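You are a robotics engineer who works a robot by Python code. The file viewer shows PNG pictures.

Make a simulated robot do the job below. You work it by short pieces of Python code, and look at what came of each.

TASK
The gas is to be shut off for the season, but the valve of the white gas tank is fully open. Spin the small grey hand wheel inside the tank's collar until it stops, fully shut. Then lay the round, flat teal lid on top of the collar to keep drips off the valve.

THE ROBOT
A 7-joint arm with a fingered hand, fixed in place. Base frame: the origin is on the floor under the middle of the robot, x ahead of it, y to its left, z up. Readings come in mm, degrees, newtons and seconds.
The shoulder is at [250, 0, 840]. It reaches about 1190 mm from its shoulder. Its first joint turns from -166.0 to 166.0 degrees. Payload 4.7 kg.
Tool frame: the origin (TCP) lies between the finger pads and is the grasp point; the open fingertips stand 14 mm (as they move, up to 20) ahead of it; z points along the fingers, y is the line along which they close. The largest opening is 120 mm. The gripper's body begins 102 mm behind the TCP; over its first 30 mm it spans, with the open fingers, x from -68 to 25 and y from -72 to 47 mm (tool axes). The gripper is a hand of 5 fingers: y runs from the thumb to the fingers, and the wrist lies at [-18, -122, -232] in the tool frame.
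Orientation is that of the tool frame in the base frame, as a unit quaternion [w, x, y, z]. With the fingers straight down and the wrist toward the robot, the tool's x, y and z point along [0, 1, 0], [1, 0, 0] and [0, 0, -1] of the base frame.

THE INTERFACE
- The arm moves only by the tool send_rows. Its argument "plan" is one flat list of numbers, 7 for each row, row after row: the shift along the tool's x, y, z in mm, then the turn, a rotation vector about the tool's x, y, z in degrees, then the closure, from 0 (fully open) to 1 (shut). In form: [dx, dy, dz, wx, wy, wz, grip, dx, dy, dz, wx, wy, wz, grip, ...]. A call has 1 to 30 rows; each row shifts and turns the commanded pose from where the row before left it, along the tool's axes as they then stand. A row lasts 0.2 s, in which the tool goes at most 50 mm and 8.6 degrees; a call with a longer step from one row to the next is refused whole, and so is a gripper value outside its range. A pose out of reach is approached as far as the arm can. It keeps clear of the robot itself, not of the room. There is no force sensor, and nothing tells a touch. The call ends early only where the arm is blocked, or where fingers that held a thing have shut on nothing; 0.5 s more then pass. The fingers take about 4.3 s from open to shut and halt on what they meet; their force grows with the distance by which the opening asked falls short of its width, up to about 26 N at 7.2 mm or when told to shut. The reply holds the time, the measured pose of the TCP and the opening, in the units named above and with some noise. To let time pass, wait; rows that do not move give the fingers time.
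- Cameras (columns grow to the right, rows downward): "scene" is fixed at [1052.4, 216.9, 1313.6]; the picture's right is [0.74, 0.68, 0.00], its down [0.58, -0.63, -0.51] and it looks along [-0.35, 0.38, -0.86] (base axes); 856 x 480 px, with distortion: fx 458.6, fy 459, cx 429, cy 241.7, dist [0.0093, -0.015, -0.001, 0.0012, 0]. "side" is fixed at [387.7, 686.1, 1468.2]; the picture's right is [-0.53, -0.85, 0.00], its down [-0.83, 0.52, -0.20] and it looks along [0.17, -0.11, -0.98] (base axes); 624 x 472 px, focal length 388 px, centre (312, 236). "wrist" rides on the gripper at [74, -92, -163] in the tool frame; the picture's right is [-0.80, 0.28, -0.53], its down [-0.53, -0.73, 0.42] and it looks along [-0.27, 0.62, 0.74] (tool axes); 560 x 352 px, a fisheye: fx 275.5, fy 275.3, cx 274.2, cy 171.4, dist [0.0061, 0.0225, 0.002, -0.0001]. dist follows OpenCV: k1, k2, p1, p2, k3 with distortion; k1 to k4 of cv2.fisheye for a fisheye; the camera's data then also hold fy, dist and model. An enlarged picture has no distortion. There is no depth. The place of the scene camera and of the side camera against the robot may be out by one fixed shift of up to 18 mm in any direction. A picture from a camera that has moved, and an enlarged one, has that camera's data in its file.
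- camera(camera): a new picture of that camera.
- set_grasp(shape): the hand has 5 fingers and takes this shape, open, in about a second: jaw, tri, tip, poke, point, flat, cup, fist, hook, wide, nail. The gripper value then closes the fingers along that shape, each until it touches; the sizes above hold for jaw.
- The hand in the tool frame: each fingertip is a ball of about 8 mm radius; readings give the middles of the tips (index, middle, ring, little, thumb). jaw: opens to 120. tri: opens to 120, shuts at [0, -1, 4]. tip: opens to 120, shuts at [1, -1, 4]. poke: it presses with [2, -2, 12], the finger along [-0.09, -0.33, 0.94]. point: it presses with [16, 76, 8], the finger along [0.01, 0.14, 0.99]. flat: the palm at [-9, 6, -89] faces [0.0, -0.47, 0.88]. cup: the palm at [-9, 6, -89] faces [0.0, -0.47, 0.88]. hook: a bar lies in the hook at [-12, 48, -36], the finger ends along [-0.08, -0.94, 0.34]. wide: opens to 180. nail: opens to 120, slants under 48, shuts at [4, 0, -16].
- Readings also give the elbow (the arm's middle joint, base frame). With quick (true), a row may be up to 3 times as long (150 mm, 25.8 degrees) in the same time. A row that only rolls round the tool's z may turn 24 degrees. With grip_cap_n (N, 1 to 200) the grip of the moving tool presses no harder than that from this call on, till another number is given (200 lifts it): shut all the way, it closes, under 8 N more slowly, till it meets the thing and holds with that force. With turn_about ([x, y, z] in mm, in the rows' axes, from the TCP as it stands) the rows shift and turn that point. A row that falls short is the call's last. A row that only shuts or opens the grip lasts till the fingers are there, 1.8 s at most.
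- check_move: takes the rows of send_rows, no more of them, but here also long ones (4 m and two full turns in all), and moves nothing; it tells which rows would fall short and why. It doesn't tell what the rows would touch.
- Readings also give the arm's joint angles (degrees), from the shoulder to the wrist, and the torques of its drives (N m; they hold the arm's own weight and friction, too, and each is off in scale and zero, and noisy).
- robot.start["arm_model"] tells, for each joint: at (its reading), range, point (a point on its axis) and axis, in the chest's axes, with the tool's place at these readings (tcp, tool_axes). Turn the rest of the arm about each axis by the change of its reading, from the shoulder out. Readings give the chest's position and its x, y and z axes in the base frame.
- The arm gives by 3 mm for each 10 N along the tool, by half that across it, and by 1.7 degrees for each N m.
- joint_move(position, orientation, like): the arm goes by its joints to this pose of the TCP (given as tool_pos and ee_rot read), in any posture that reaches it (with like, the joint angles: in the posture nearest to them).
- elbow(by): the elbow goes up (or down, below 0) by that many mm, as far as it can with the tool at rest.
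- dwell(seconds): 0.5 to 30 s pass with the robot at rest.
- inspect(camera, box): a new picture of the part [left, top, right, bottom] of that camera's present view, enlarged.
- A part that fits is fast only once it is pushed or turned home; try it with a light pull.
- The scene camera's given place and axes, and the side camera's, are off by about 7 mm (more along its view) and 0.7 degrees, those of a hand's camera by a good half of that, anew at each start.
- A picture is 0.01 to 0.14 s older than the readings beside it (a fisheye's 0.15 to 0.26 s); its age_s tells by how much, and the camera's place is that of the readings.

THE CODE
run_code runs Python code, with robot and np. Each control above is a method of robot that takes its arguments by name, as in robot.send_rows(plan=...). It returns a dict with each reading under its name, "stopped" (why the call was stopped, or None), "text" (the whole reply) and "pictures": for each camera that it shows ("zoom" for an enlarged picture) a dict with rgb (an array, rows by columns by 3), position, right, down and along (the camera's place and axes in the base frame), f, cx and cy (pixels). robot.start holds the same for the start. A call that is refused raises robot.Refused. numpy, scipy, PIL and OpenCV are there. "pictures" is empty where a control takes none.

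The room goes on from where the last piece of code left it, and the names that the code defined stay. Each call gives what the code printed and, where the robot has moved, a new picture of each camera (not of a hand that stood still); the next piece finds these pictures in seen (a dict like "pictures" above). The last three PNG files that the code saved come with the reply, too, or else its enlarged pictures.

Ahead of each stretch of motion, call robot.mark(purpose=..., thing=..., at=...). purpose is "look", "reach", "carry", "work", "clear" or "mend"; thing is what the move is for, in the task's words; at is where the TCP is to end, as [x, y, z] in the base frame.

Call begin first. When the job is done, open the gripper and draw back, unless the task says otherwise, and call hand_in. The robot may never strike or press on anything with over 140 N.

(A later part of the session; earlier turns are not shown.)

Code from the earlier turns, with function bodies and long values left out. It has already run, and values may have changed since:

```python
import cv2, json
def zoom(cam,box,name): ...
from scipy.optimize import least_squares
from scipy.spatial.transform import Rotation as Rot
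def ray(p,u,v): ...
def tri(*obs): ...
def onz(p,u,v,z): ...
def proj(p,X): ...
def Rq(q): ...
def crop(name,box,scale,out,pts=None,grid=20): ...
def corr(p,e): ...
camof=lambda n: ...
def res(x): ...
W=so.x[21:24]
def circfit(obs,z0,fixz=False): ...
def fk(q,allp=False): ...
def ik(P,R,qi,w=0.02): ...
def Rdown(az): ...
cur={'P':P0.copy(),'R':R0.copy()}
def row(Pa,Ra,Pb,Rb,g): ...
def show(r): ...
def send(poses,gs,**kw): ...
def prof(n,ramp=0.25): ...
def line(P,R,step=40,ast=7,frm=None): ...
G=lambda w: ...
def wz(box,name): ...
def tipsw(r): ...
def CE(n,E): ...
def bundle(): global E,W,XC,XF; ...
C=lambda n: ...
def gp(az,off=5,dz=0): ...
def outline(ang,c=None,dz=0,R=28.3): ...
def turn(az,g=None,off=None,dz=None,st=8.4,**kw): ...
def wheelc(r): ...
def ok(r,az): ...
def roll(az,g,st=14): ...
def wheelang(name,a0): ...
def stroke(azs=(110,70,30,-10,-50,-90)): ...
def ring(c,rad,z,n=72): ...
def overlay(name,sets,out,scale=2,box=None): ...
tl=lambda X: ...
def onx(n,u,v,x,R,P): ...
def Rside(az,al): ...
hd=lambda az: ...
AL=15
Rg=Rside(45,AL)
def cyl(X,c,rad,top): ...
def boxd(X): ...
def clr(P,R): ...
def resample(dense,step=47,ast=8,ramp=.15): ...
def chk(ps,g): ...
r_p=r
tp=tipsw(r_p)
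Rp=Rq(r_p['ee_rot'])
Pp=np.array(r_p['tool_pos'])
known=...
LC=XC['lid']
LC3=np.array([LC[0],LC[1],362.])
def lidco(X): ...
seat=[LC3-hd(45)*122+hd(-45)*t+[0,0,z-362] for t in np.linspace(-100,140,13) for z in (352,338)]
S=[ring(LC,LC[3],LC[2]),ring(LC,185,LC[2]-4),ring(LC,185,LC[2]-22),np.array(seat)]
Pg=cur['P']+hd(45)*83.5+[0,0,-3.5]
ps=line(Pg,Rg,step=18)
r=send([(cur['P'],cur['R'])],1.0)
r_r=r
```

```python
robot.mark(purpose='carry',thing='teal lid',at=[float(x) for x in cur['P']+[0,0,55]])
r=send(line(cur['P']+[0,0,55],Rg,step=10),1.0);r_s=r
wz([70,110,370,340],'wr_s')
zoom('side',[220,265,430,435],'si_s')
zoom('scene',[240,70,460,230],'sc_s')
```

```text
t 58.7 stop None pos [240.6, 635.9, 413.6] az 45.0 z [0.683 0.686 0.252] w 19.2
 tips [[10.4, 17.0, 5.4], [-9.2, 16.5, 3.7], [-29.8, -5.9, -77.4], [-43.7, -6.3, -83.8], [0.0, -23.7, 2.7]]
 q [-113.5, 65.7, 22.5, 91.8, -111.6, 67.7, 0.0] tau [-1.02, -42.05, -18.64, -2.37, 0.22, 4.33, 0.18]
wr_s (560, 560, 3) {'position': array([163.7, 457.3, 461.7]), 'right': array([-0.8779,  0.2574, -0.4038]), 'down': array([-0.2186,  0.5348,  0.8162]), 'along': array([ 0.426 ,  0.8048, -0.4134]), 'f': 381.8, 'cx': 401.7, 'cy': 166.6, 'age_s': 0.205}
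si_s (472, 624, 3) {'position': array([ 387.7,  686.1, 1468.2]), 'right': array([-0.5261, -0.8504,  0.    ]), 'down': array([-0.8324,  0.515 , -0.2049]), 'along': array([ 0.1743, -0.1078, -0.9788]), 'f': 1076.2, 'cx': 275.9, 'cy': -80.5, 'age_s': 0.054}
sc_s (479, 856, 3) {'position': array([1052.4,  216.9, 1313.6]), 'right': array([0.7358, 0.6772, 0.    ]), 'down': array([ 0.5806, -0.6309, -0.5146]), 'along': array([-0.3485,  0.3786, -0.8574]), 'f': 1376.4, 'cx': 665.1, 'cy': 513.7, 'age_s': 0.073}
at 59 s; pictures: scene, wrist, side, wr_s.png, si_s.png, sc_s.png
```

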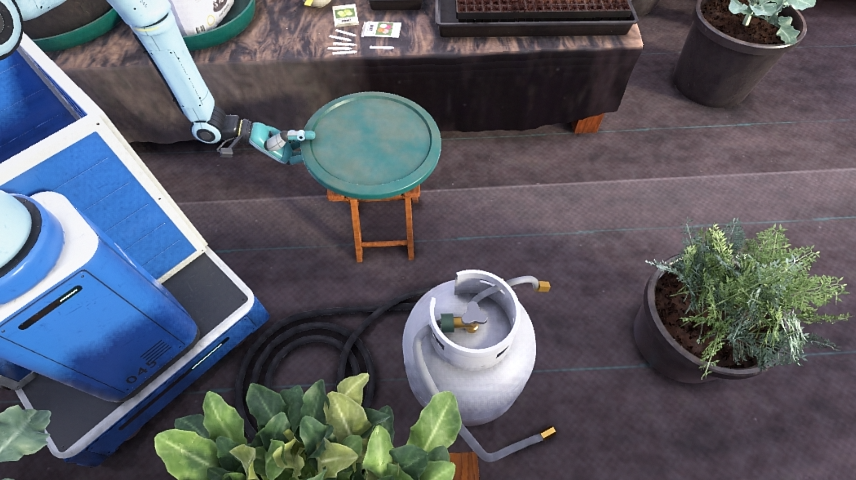

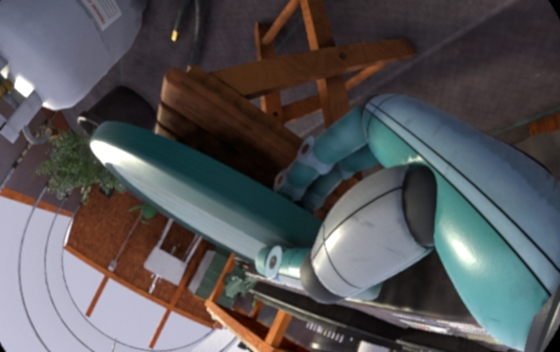

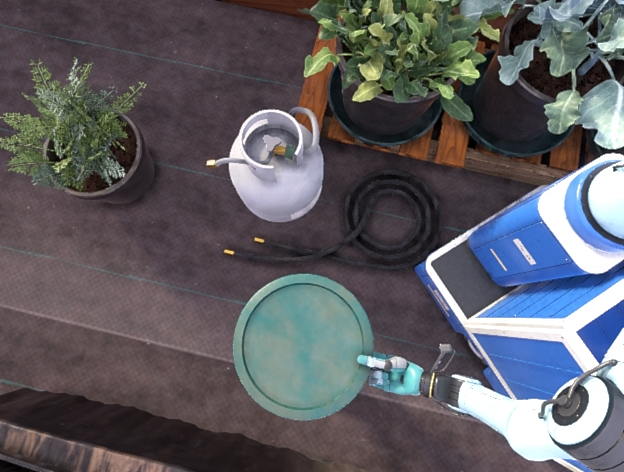

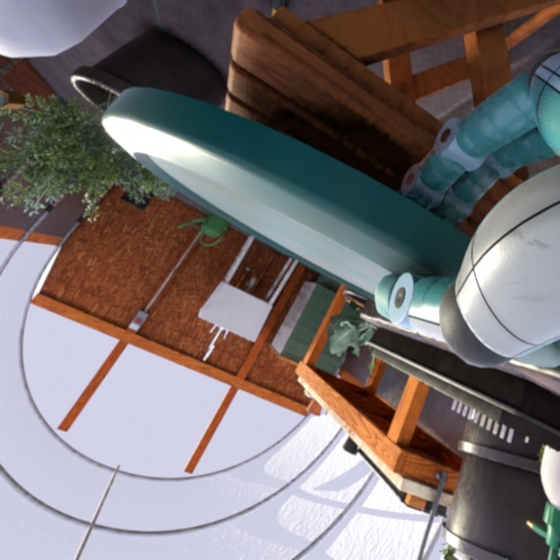

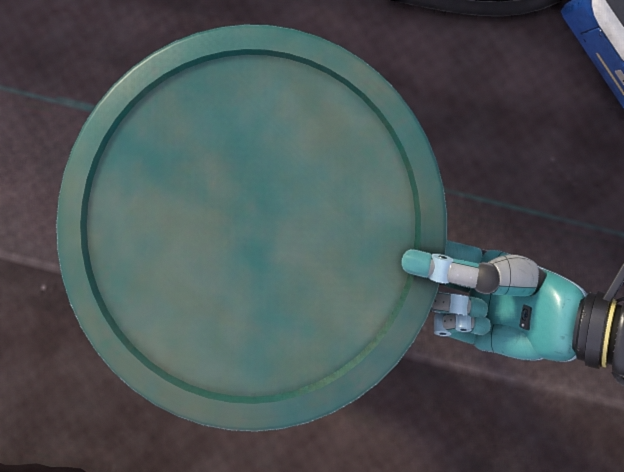

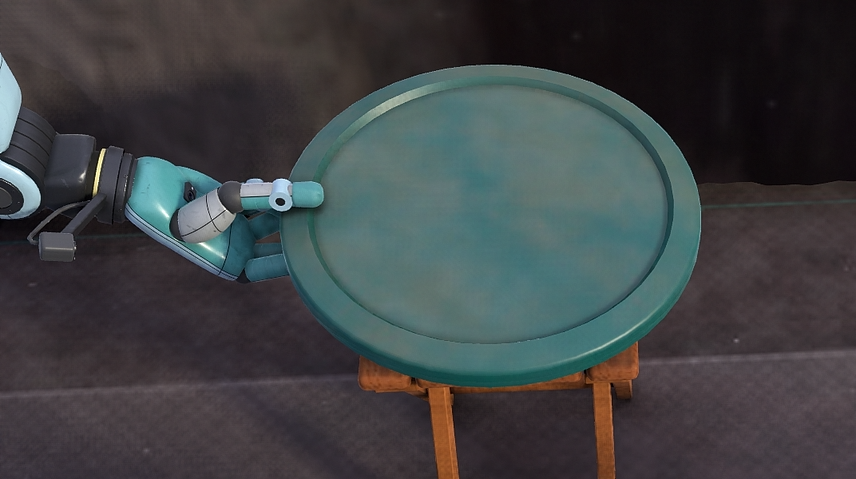

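```python
from scipy.spatial import ConvexHull
from scipy.ndimage import map_coordinates
LM=np.r_[ring([0,0],180,0,120),ring([0,0],183.5,-3,120),ring([0,0],184.5,-22,120)]
def lidpts(x): return Rot.from_rotvec(np.radians([x[3],x[4],0])).apply(LM)+x[:3]
def hull(p,x):
    X=lidpts(x);X=X[(X-p['position'])@p['along']>20];uv=proj(p,X);return uv,ConvexHull(uv)
def lidfit(names,x0,tcp=None):
    x=np.array(x0,float)
    for rad in (22,10,6):
        obs=[]
        for n in names:
            p=C(n);im=cv2.GaussianBlur(p['rgb'].astype(np.float32),(0,0),1.0);t=im[...,1]-im[...,0]
            uv,h=hull(p,x);pts=[];X=lidpts(x)
            for (i,j),eq in zip(h.simplices,h.equations):
                if tcp is not None and np.linalg.norm(X[i]-tcp)<75:continue
                m=(uv[i]+uv[j])/2;s=np.arange(-rad,rad+.1,.5);L=m+s[:,None]*eq[:2]
                if L.min()<2 or L[:,0].max()>t.shape[1]-3 or L[:,1].max()>t.shape[0]-3:continue
                v=map_coordinates(t,[L[:,1],L[:,0]],order=1);d=v[:-6]-v[6:];k=d.argmax()
                if d[k]>10 and v[min(k+10,len(v)-1)]<10:pts.append(L[k+3])
            obs.append((p,np.array(pts)))
        def res(x):
            out=[]
            for p,pts in obs:
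                _,h=hull(p,x);out+=list((pts@h.equations[:,:2].T+h.equations[:,2]).max(1)/p['f']*np.linalg.norm(x[:3]-p['position']))
            return np.array(out)
        s=least_squares(res,x,loss='soft_l1',diff_step=None,x_scale=[1,1,1,.3,.3]);x=s.x
    print(names,x.round(1),[len(o[1]) for o in obs],np.median(np.abs(s.fun)).round(2));return x
x_r=lidfit(['sc_r','si_r'],[346.8,742.7,375,0,0],np.array(r_r['tool_pos']))
x_s=lidfit(['sc_s','si_s'],[346.8,742.7,424,0,0],np.array(r_s['tool_pos']))
d=x_s-x_r;print('delta',d.round(1),'pitch down',d[3:]@hd(135)[:2],'roll',d[3:]@hd(45)[:2])
xx=np.array([346.8,742.7,374.5,0,0])+d
overlay('wr_s',[lidpts(xx)[::2]],'c.png',1.6);overlay('wr_r',[lidpts(np.array([346.8,742.7,374.5,0,0]))[::2]],'d.png',1.6)
```

```text
['sc_r', 'si_r'] [ 3.472e+02  7.423e+02  3.725e+02 -1.000e-01 -4.000e-01] [105, 104] 0.49
['sc_s', 'si_s'] [346.4 743.4 418.3  -1.9   2.4] [109, 104] 0.48
delta [-0.8  1.1 45.8 -1.8  2.8] pitch down 3.2639773744868443 roll 0.6619016073010421
at 59 s; pictures: c.png, d.png
```

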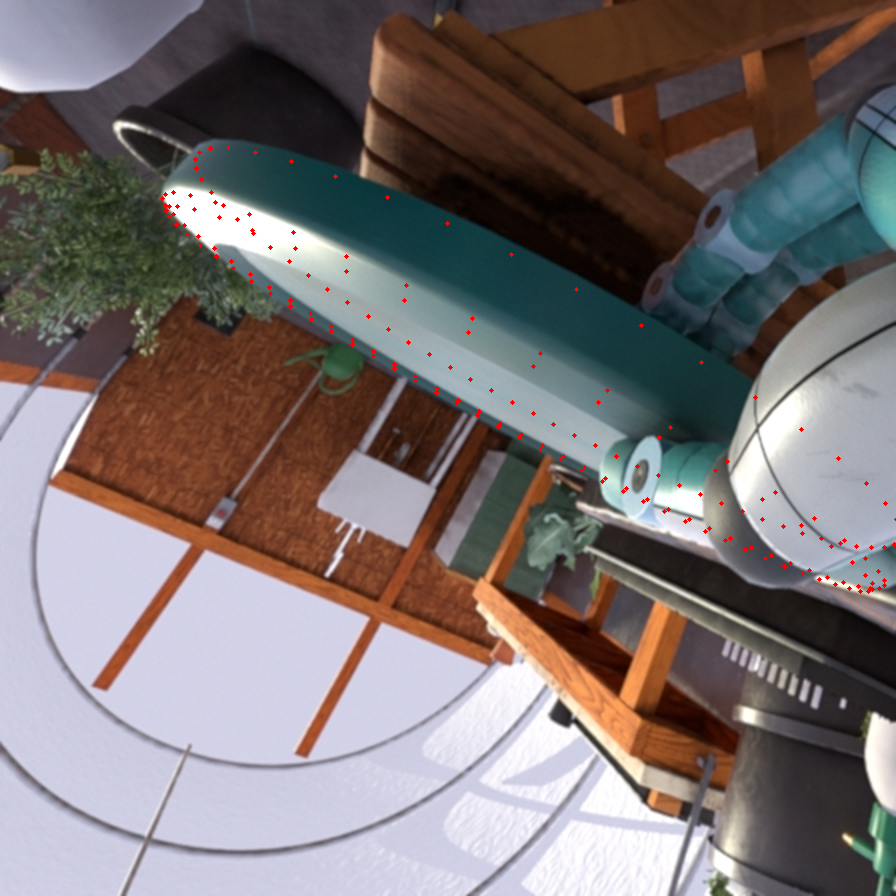

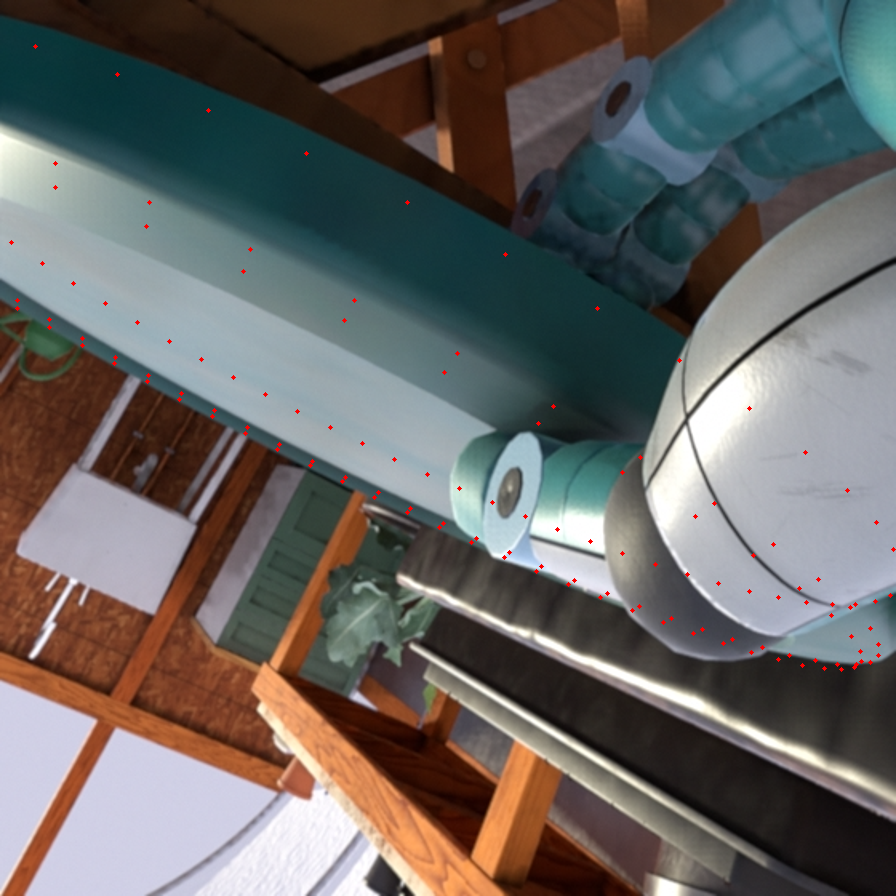

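```python
Rs=Rq(r_s['ee_rot']);Ps=np.array(r_s['tool_pos'])
lid_t=cur['R'].T@(x_s[:3]-cur['P'])   # lid top centre in the commanded tool frame
print(lid_t)
c0=x_s[:3].copy();c1=np.array([W[0]-10,W[1]+14,466+23+33.])
def pol(c):return np.hypot(c[0]-250,c[1]),np.arctan2(c[1],c[0]-250)
(r0,a0),(r1,a1)=pol(c0),pol(c1);dense=[]
for s in np.linspace(0,1,200):
    u=min(1,s/0.5);u=1-(1-u)**2
    rr=r0+(r1-r0)*s-25*np.sin(np.pi*s);aa=a0+(a1-a0)*s
    c=np.array([250+rr*np.cos(aa),rr*np.sin(aa),c0[2]+(c1[2]-c0[2])*u+18*np.sin(np.pi*s)])
    R=Rside(45-45*s,AL+3*u);dense.append((c-R@lid_t,R))
ps=resample(dense,step=30,ast=4,ramp=.3);print(len(ps),[clr(*p) for p in ps[::3]])
t=chk(ps,1.0);assert 'every row is in reach' in t and len(ps)<=30
robot.mark(purpose='carry',thing='teal lid',at=[float(x) for x in ps[-1][0]])
r=send(ps,1.0);r_t=r
wz([70,60,370,340],'wr_t')
zoom('side',[180,50,370,250],'si_t')
zoom('scene',[330,190,600,420],'sc_t')
```

```text
[ -0.74786901  33.86336666 144.94841148]
22 [[518, -11, 126], [482, -2, 137], [411, 45, 157], [326, 72, 186], [236, 78, 232], [146, 99, 289], [73, 126, 340], [42, 124, 363]]
every row is in reach
fingertips at the last pose, as now bent (base frame): [[718.0, 534.0, 495.0], [717.0, 554.0, 494.0], [633.0, 574.0, 491.0], [626.0, 588.0, 490.0], [704.0, 544.0, 532.0]]
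t 63.6 stop None pos [708.0, 544.5, 508.5] az 0.6 z [ 0.953 -0.005  0.304] w 19.0
 tips [[10.4, 17.0, 5.4], [-9.2, 16.5, 3.7], [-30.4, -5.0, -78.4], [-43.7, -6.3, -83.8], [0.0, -23.7, 2.7]]
 q [-70.5, 60.7, 17.4, 89.2, -104.8, 67.0, -12.7] tau [-1.21, -44.87, -22.17, -6.34, -0.62, 4.14, 0.21]
wr_t (560, 560, 3) {'position': array([524.2, 471.3, 546.6]), 'right': array([-0.4134,  0.8067, -0.4223]), 'down': array([0.183 , 0.528 , 0.8294]), 'along': array([ 0.8919,  0.2656, -0.3659]), 'f': 381.8, 'cx': 401.7, 'cy': 214.1, 'age_s': 0.218}
si_t (472, 624, 3) {'position': array([ 387.7,  686.1, 1468.2]), 'right': array([-0.5261, -0.8504,  0.    ]), 'down': array([-0.8324,  0.515 , -0.2049]), 'along': array([ 0.1743, -0.1078, -0.9788]), 'f': 914.8, 'cx': 399.3, 'cy': 439.0, 'age_s': 0.1}
sc_t (479, 856, 3) {'position': array([1052.4,  216.9, 1313.6]), 'right': array([0.7358, 0.6772, 0.    ]), 'down': array([ 0.5806, -0.6309, -0.5146]), 'along': array([-0.3485,  0.3786, -0.8574]), 'f': 955.8, 'cx': 353.3, 'cy': 107.5, 'age_s': 0.052}
at 64 s; pictures: scene, wrist, side, wr_t.png, si_t.png, sc_t.png
```

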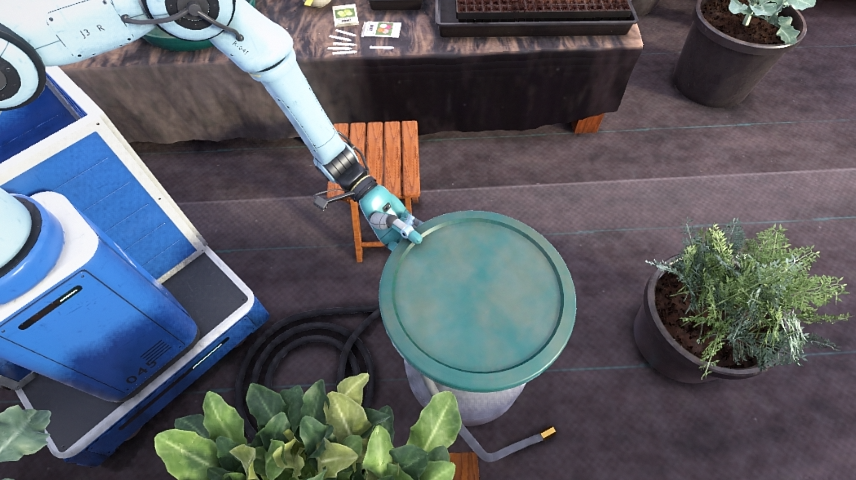

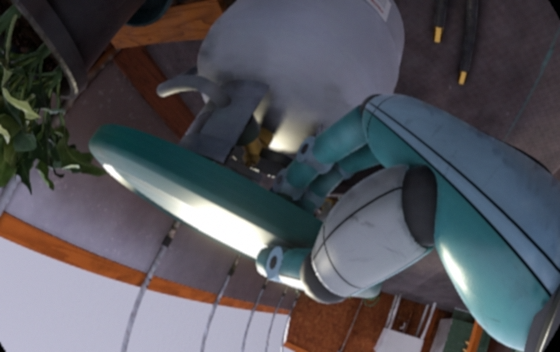

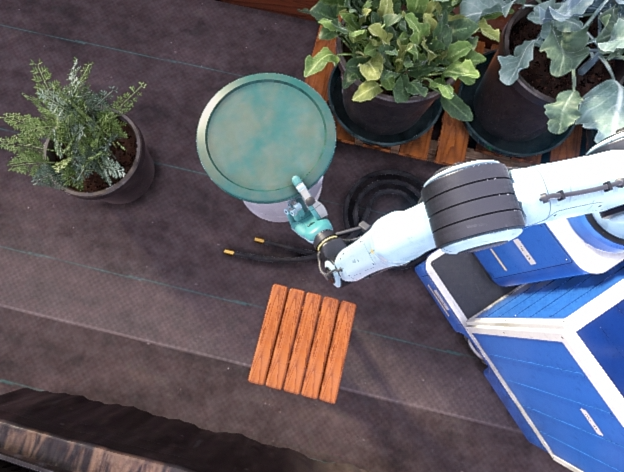

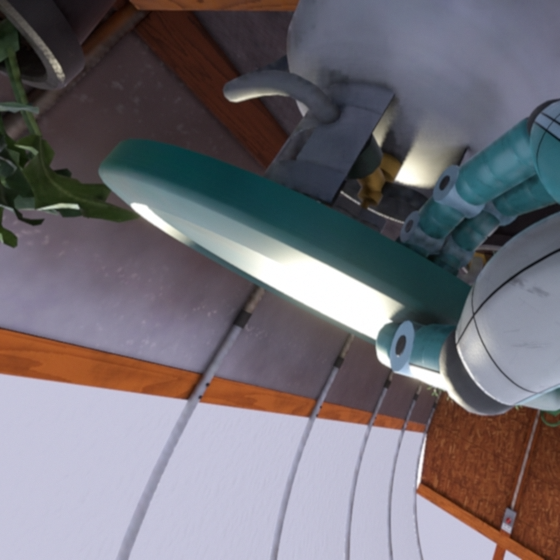

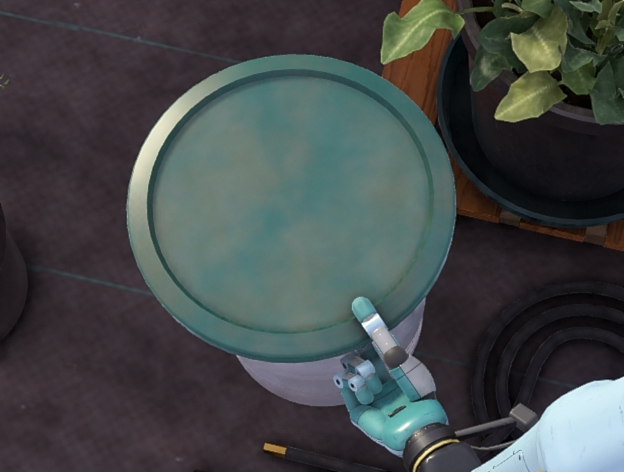

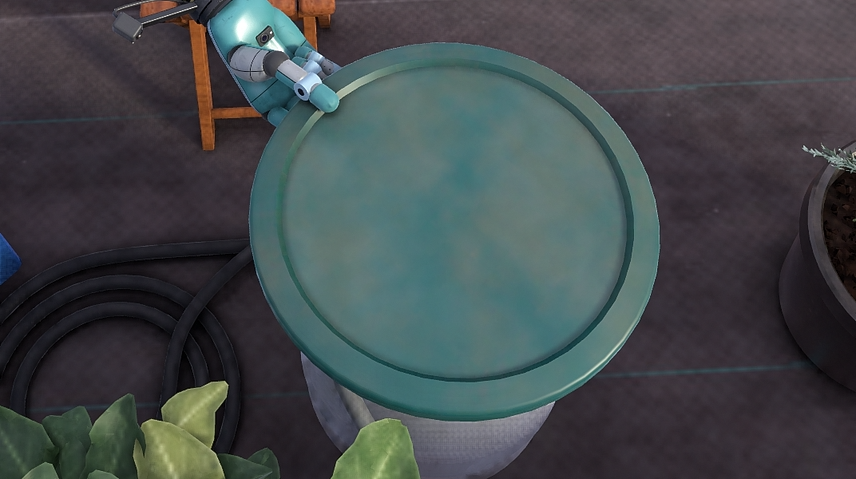

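```python
np.set_printoptions(suppress=True)
x_t=lidfit(['sc_t','si_t'],[*c1,0,0],np.array(r_t['tool_pos']));print(c1)
print('collar',circfit([(C('sc_tank'),[(328,75),(390,65),(470,88),(530,150),(543,210),(520,285),(460,332),(390,347),(310,325),(252,260),(240,200)]),
(C('si_tank'),[(304,318),(240,311),(180,262),(161,195),(180,130),(230,90),(295,78),(370,102),(412,155),(421,205),(401,263)])],468))
zoom('scene',[310,105,440,215],'sc_seat');zoom('side',[235,275,370,415],'si_seat')
```

```text
['sc_t', 'si_t'] [857.4 544.  524.    0.   -0.3] [108, 106] 0.53
[858.15073754 545.68342238 522.        ]
collar (array([867.9, 532. , 465.9,  81.2]), np.float64(2.5))
sc_seat (479, 856, 3) {'position': array([1052.4,  216.9, 1313.6]), 'right': array([0.7358, 0.6772, 0.    ]), 'down': array([ 0.5806, -0.6309, -0.5146]), 'along': array([-0.3485,  0.3786, -0.8574]), 'f': 2002.7, 'cx': 663.7, 'cy': 595.5, 'age_s': 0.052}
si_seat (472, 624, 3) {'position': array([ 387.7,  686.1, 1468.2]), 'right': array([-0.5261, -0.8504,  0.    ]), 'down': array([-0.8324,  0.515 , -0.2049]), 'along': array([ 0.1743, -0.1078, -0.9788]), 'f': 1306.9, 'cx': 344.0, 'cy': -131.5, 'age_s': 0.1}
at 64 s; pictures: sc_seat.png, si_seat.png
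```

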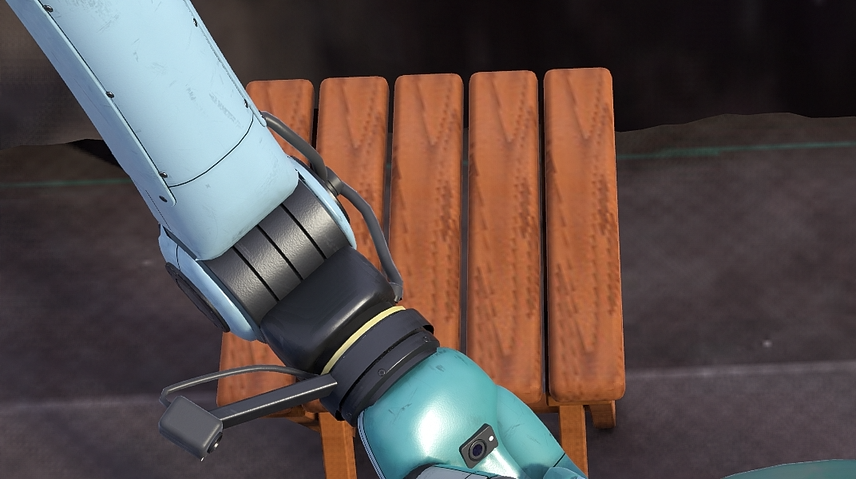

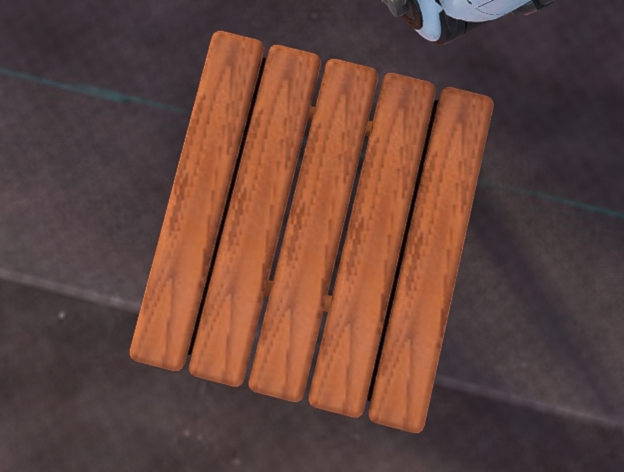

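```python
Pa=cur['P'].copy();dxy=np.array([868-x_t[0],532.5-x_t[1],0])
ps=[]
for f,dz,al in [(.15,3,18),(.45,9,18),(.8,17,18),(1,24,18),(1,29,18),(1,32.5,17.8),(1,34.5,17.2),(1,35.5,16.4),(1,36,15.6)]:
    ps.append((Pa+dxy*f-[0,0,dz],Rside(0,al)))
robot.mark(purpose='carry',thing='teal lid',at=[float(x) for x in ps[-1][0]])
r=send(ps,1.0);r_u=r
wz([70,60,370,340],'wr_u')
zoom('side',[180,50,370,250],'si_u')
zoom('scene',[330,190,600,420],'sc_u')
x_u=lidfit(['sc_u','si_u'],[868,532,489,0,0],np.array(r['tool_pos']))
```

```text
t 65.7 stop None pos [718.3, 533.1, 473.9] az -0.1 z [0.962 0.005 0.272] w 18.9
 tips [[10.4, 17.0, 5.4], [-9.2, 16.5, 3.7], [-30.4, -5.0, -78.4], [-43.7, -6.3, -83.8], [-0.6, -21.5, 2.8]]
 q [-69.0, 63.2, 18.3, 87.5, -106.8, 65.2, -11.4] tau [-0.47, -44.44, -20.11, -4.56, -0.41, 3.41, 0.23]
wr_u (560, 560, 3) {'position': array([536.4, 460.6, 518. ]), 'right': array([-0.4324,  0.8008, -0.4144]), 'down': array([0.2065, 0.5353, 0.819 ]), 'along': array([ 0.8777,  0.2687, -0.3968]), 'f': 381.8, 'cx': 401.7, 'cy': 214.1, 'age_s': 0.206}
si_u (472, 624, 3) {'position': array([ 387.7,  686.1, 1468.2]), 'right': array([-0.5261, -0.8504,  0.    ]), 'down': array([-0.8324,  0.515 , -0.2049]), 'along': array([ 0.1743, -0.1078, -0.9788]), 'f': 914.8, 'cx': 399.3, 'cy': 439.0, 'age_s': 0.056}
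sc_u (479, 856, 3) {'position': array([1052.4,  216.9, 1313.6]), 'right': array([0.7358, 0.6772, 0.    ]), 'down': array([ 0.5806, -0.6309, -0.5146]), 'along': array([-0.3485,  0.3786, -0.8574]), 'f': 955.8, 'cx': 353.3, 'cy': 107.5, 'age_s': 0.075}
['sc_u', 'si_u'] [868.2 534.  489.9   0.1  -0.6] [102, 107] 0.58
at 66 s; pictures: scene, wrist, side, wr_u.png, si_u.png, sc_u.png
```

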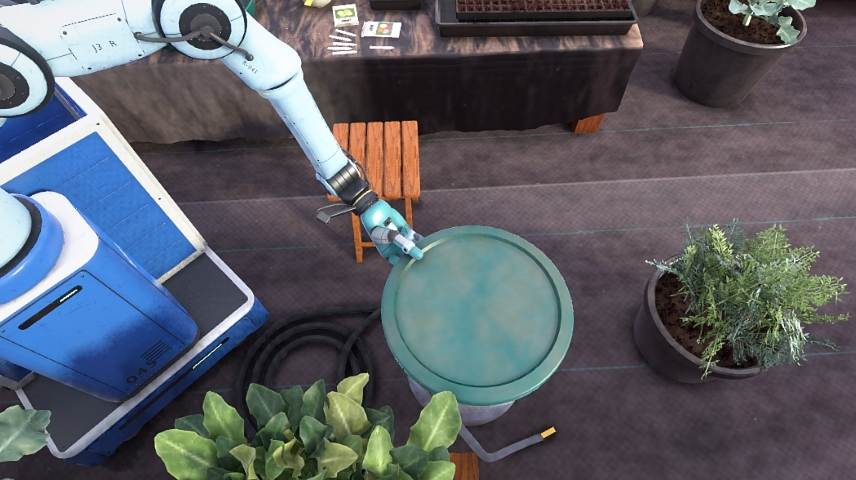

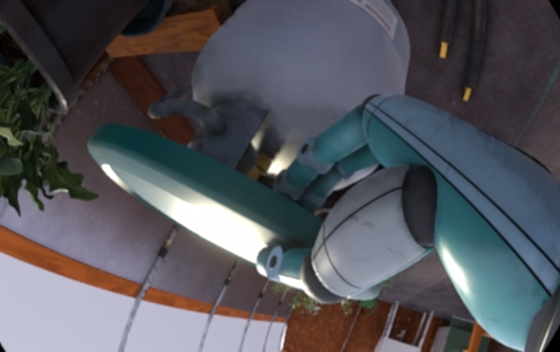

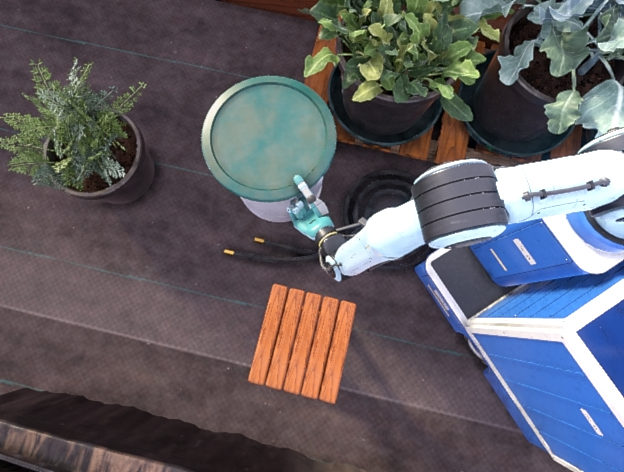

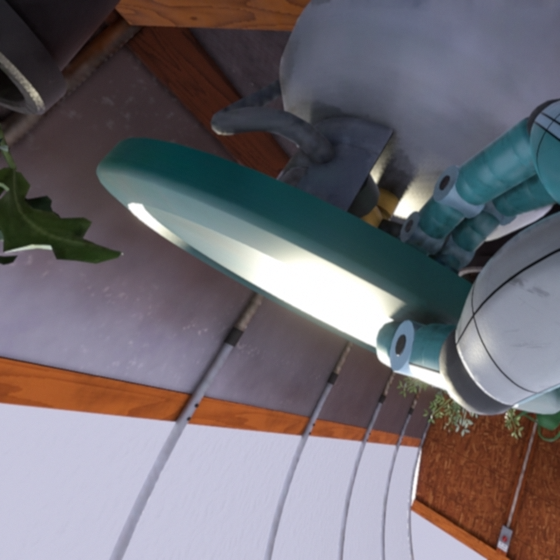

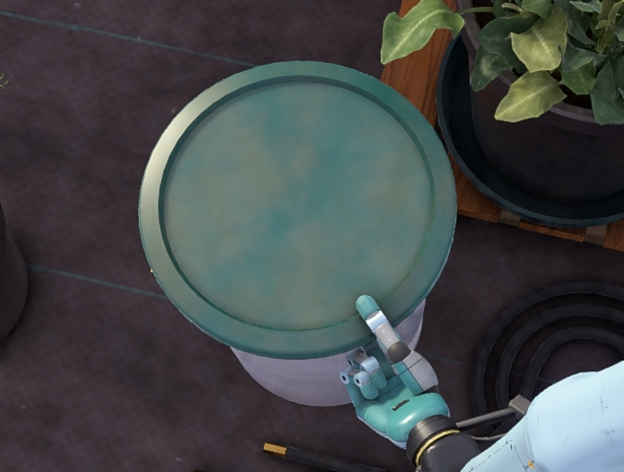

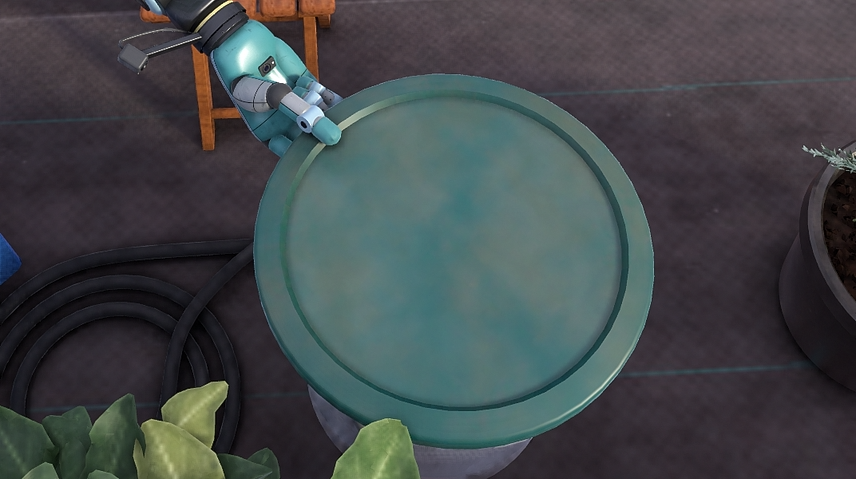

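```python
Pa=cur['P'].copy();Ra=cur['R'];Pe=Pa+[-170,5,60]
robot.mark(purpose='clear',thing='teal lid',at=[float(x) for x in Pe])
r=send([(Pa,Ra)],G(60));assert r['gripper_width']>55
ps=[(Pa+np.array(d),Ra) for d in [(-8,0,0),(-26,0,0),(-52,0,0),(-82,1,3),(-112,2,15),(-138,3,32),(-157,4,48),(-167,5,57),(-170,5,60)]]
r=send(ps,list(np.linspace(G(64),G(100),len(ps))))
wz([70,60,370,340],'wr_v')
zoom('side',[180,50,370,250],'si_v')
zoom('scene',[330,190,600,420],'sc_v')
x_v=lidfit(['sc_v','si_v'],[868,532,489,0,0])
```

```text
t 67.5 stop None pos [718.3, 533.1, 473.6] az -0.1 z [0.962 0.005 0.272] w 59.1
 tips [[10.3, 39.1, 4.9], [-9.8, 38.0, 4.6], [-28.7, -8.6, -65.6], [-42.8, -10.1, -73.7], [0.5, -40.8, 3.7]]
 q [-69.0, 63.2, 18.3, 87.5, -106.8, 65.2, -11.4] tau [-1.34, -41.77, -19.49, -5.06, -0.22, 2.44, 0.25]
t 69.9 stop None pos [548.6, 537.5, 532.5] az -0.4 z [0.964 0.002 0.267] w 102.1
 tips [[11.5, 57.8, 4.2], [-9.6, 58.3, 5.2], [-28.7, -8.6, -65.6], [-42.8, -10.1, -73.7], [-0.7, -59.3, 3.9]]
 q [-85.7, 56.1, 16.1, 98.8, -90.8, 68.1, -9.8] tau [-1.43, -40.22, -18.14, -4.19, -0.16, 2.66, 0.25]
wr_v (560, 560, 3) {'position': array([367.9, 464.2, 577.8]), 'right': array([-0.4316,  0.8018, -0.4133]), 'down': array([0.2125, 0.5356, 0.8173]), 'along': array([ 0.8767,  0.2649, -0.4015]), 'f': 381.8, 'cx': 401.7, 'cy': 214.1, 'age_s': 0.217}
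si_v (472, 624, 3) {'position': array([ 387.7,  686.1, 1468.2]), 'right': array([-0.5261, -0.8504,  0.    ]), 'down': array([-0.8324,  0.515 , -0.2049]), 'along': array([ 0.1743, -0.1078, -0.9788]), 'f': 914.8, 'cx': 399.3, 'cy': 439.0, 'age_s': 0.067}
sc_v (479, 856, 3) {'position': array([1052.4,  216.9, 1313.6]), 'right': array([0.7358, 0.6772, 0.    ]), 'down': array([ 0.5806, -0.6309, -0.5146]), 'along': array([-0.3485,  0.3786, -0.8574]), 'f': 955.8, 'cx': 353.3, 'cy': 107.5, 'age_s': 0.085}
['sc_v', 'si_v'] [868.5 534.  489.9  -0.1  -0.5] [116, 120] 0.59
at 70 s; pictures: scene, wrist, side, wr_v.png, si_v.png, sc_v.png
```

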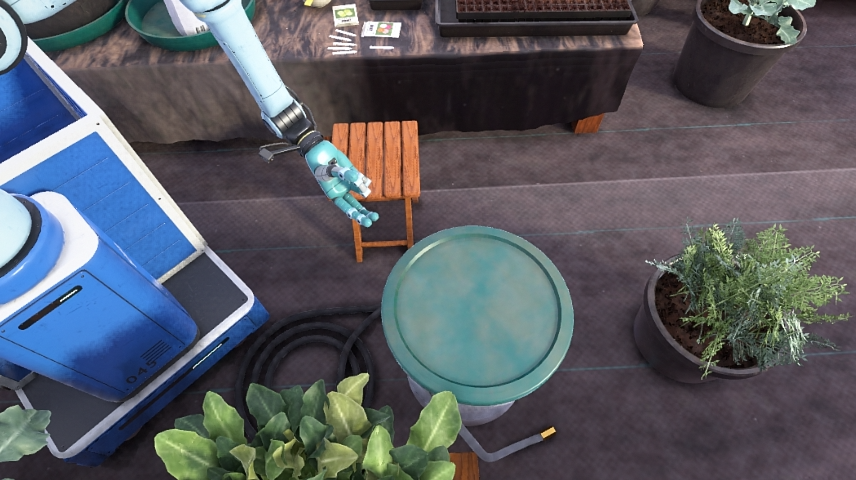

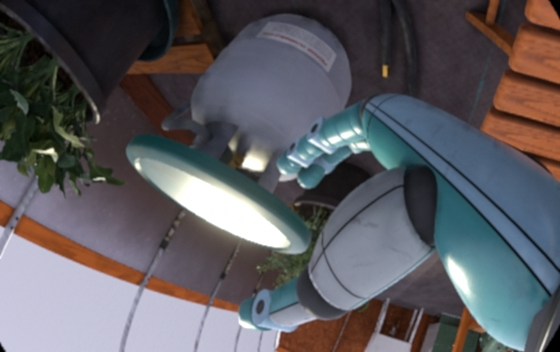

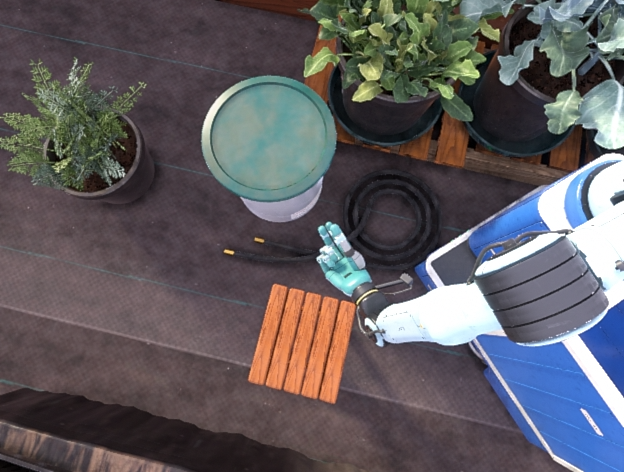

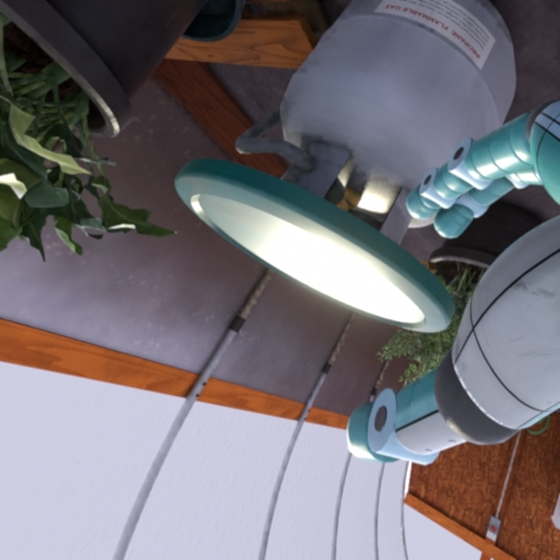

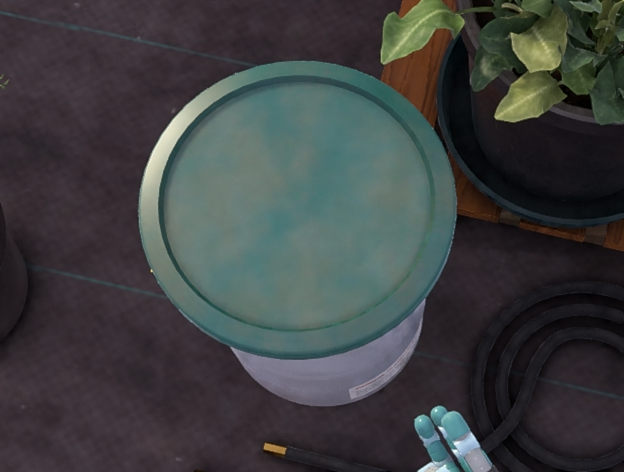

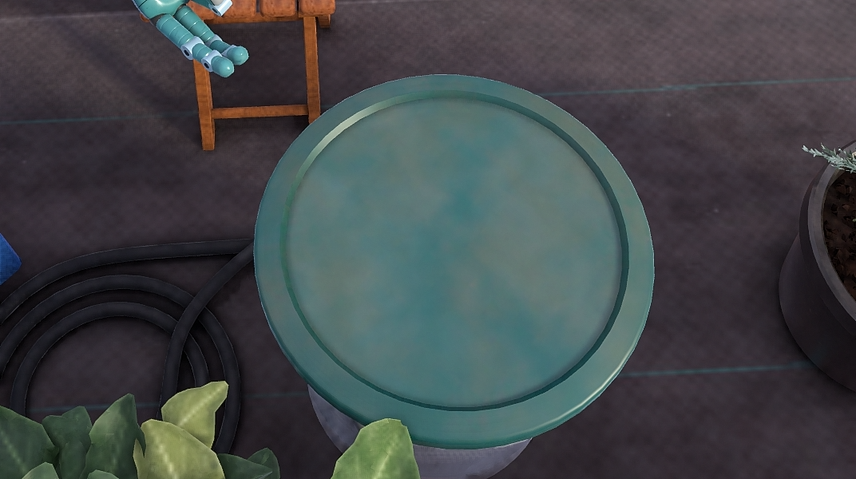

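Request:
hand_in()

```text
Handed in.
```

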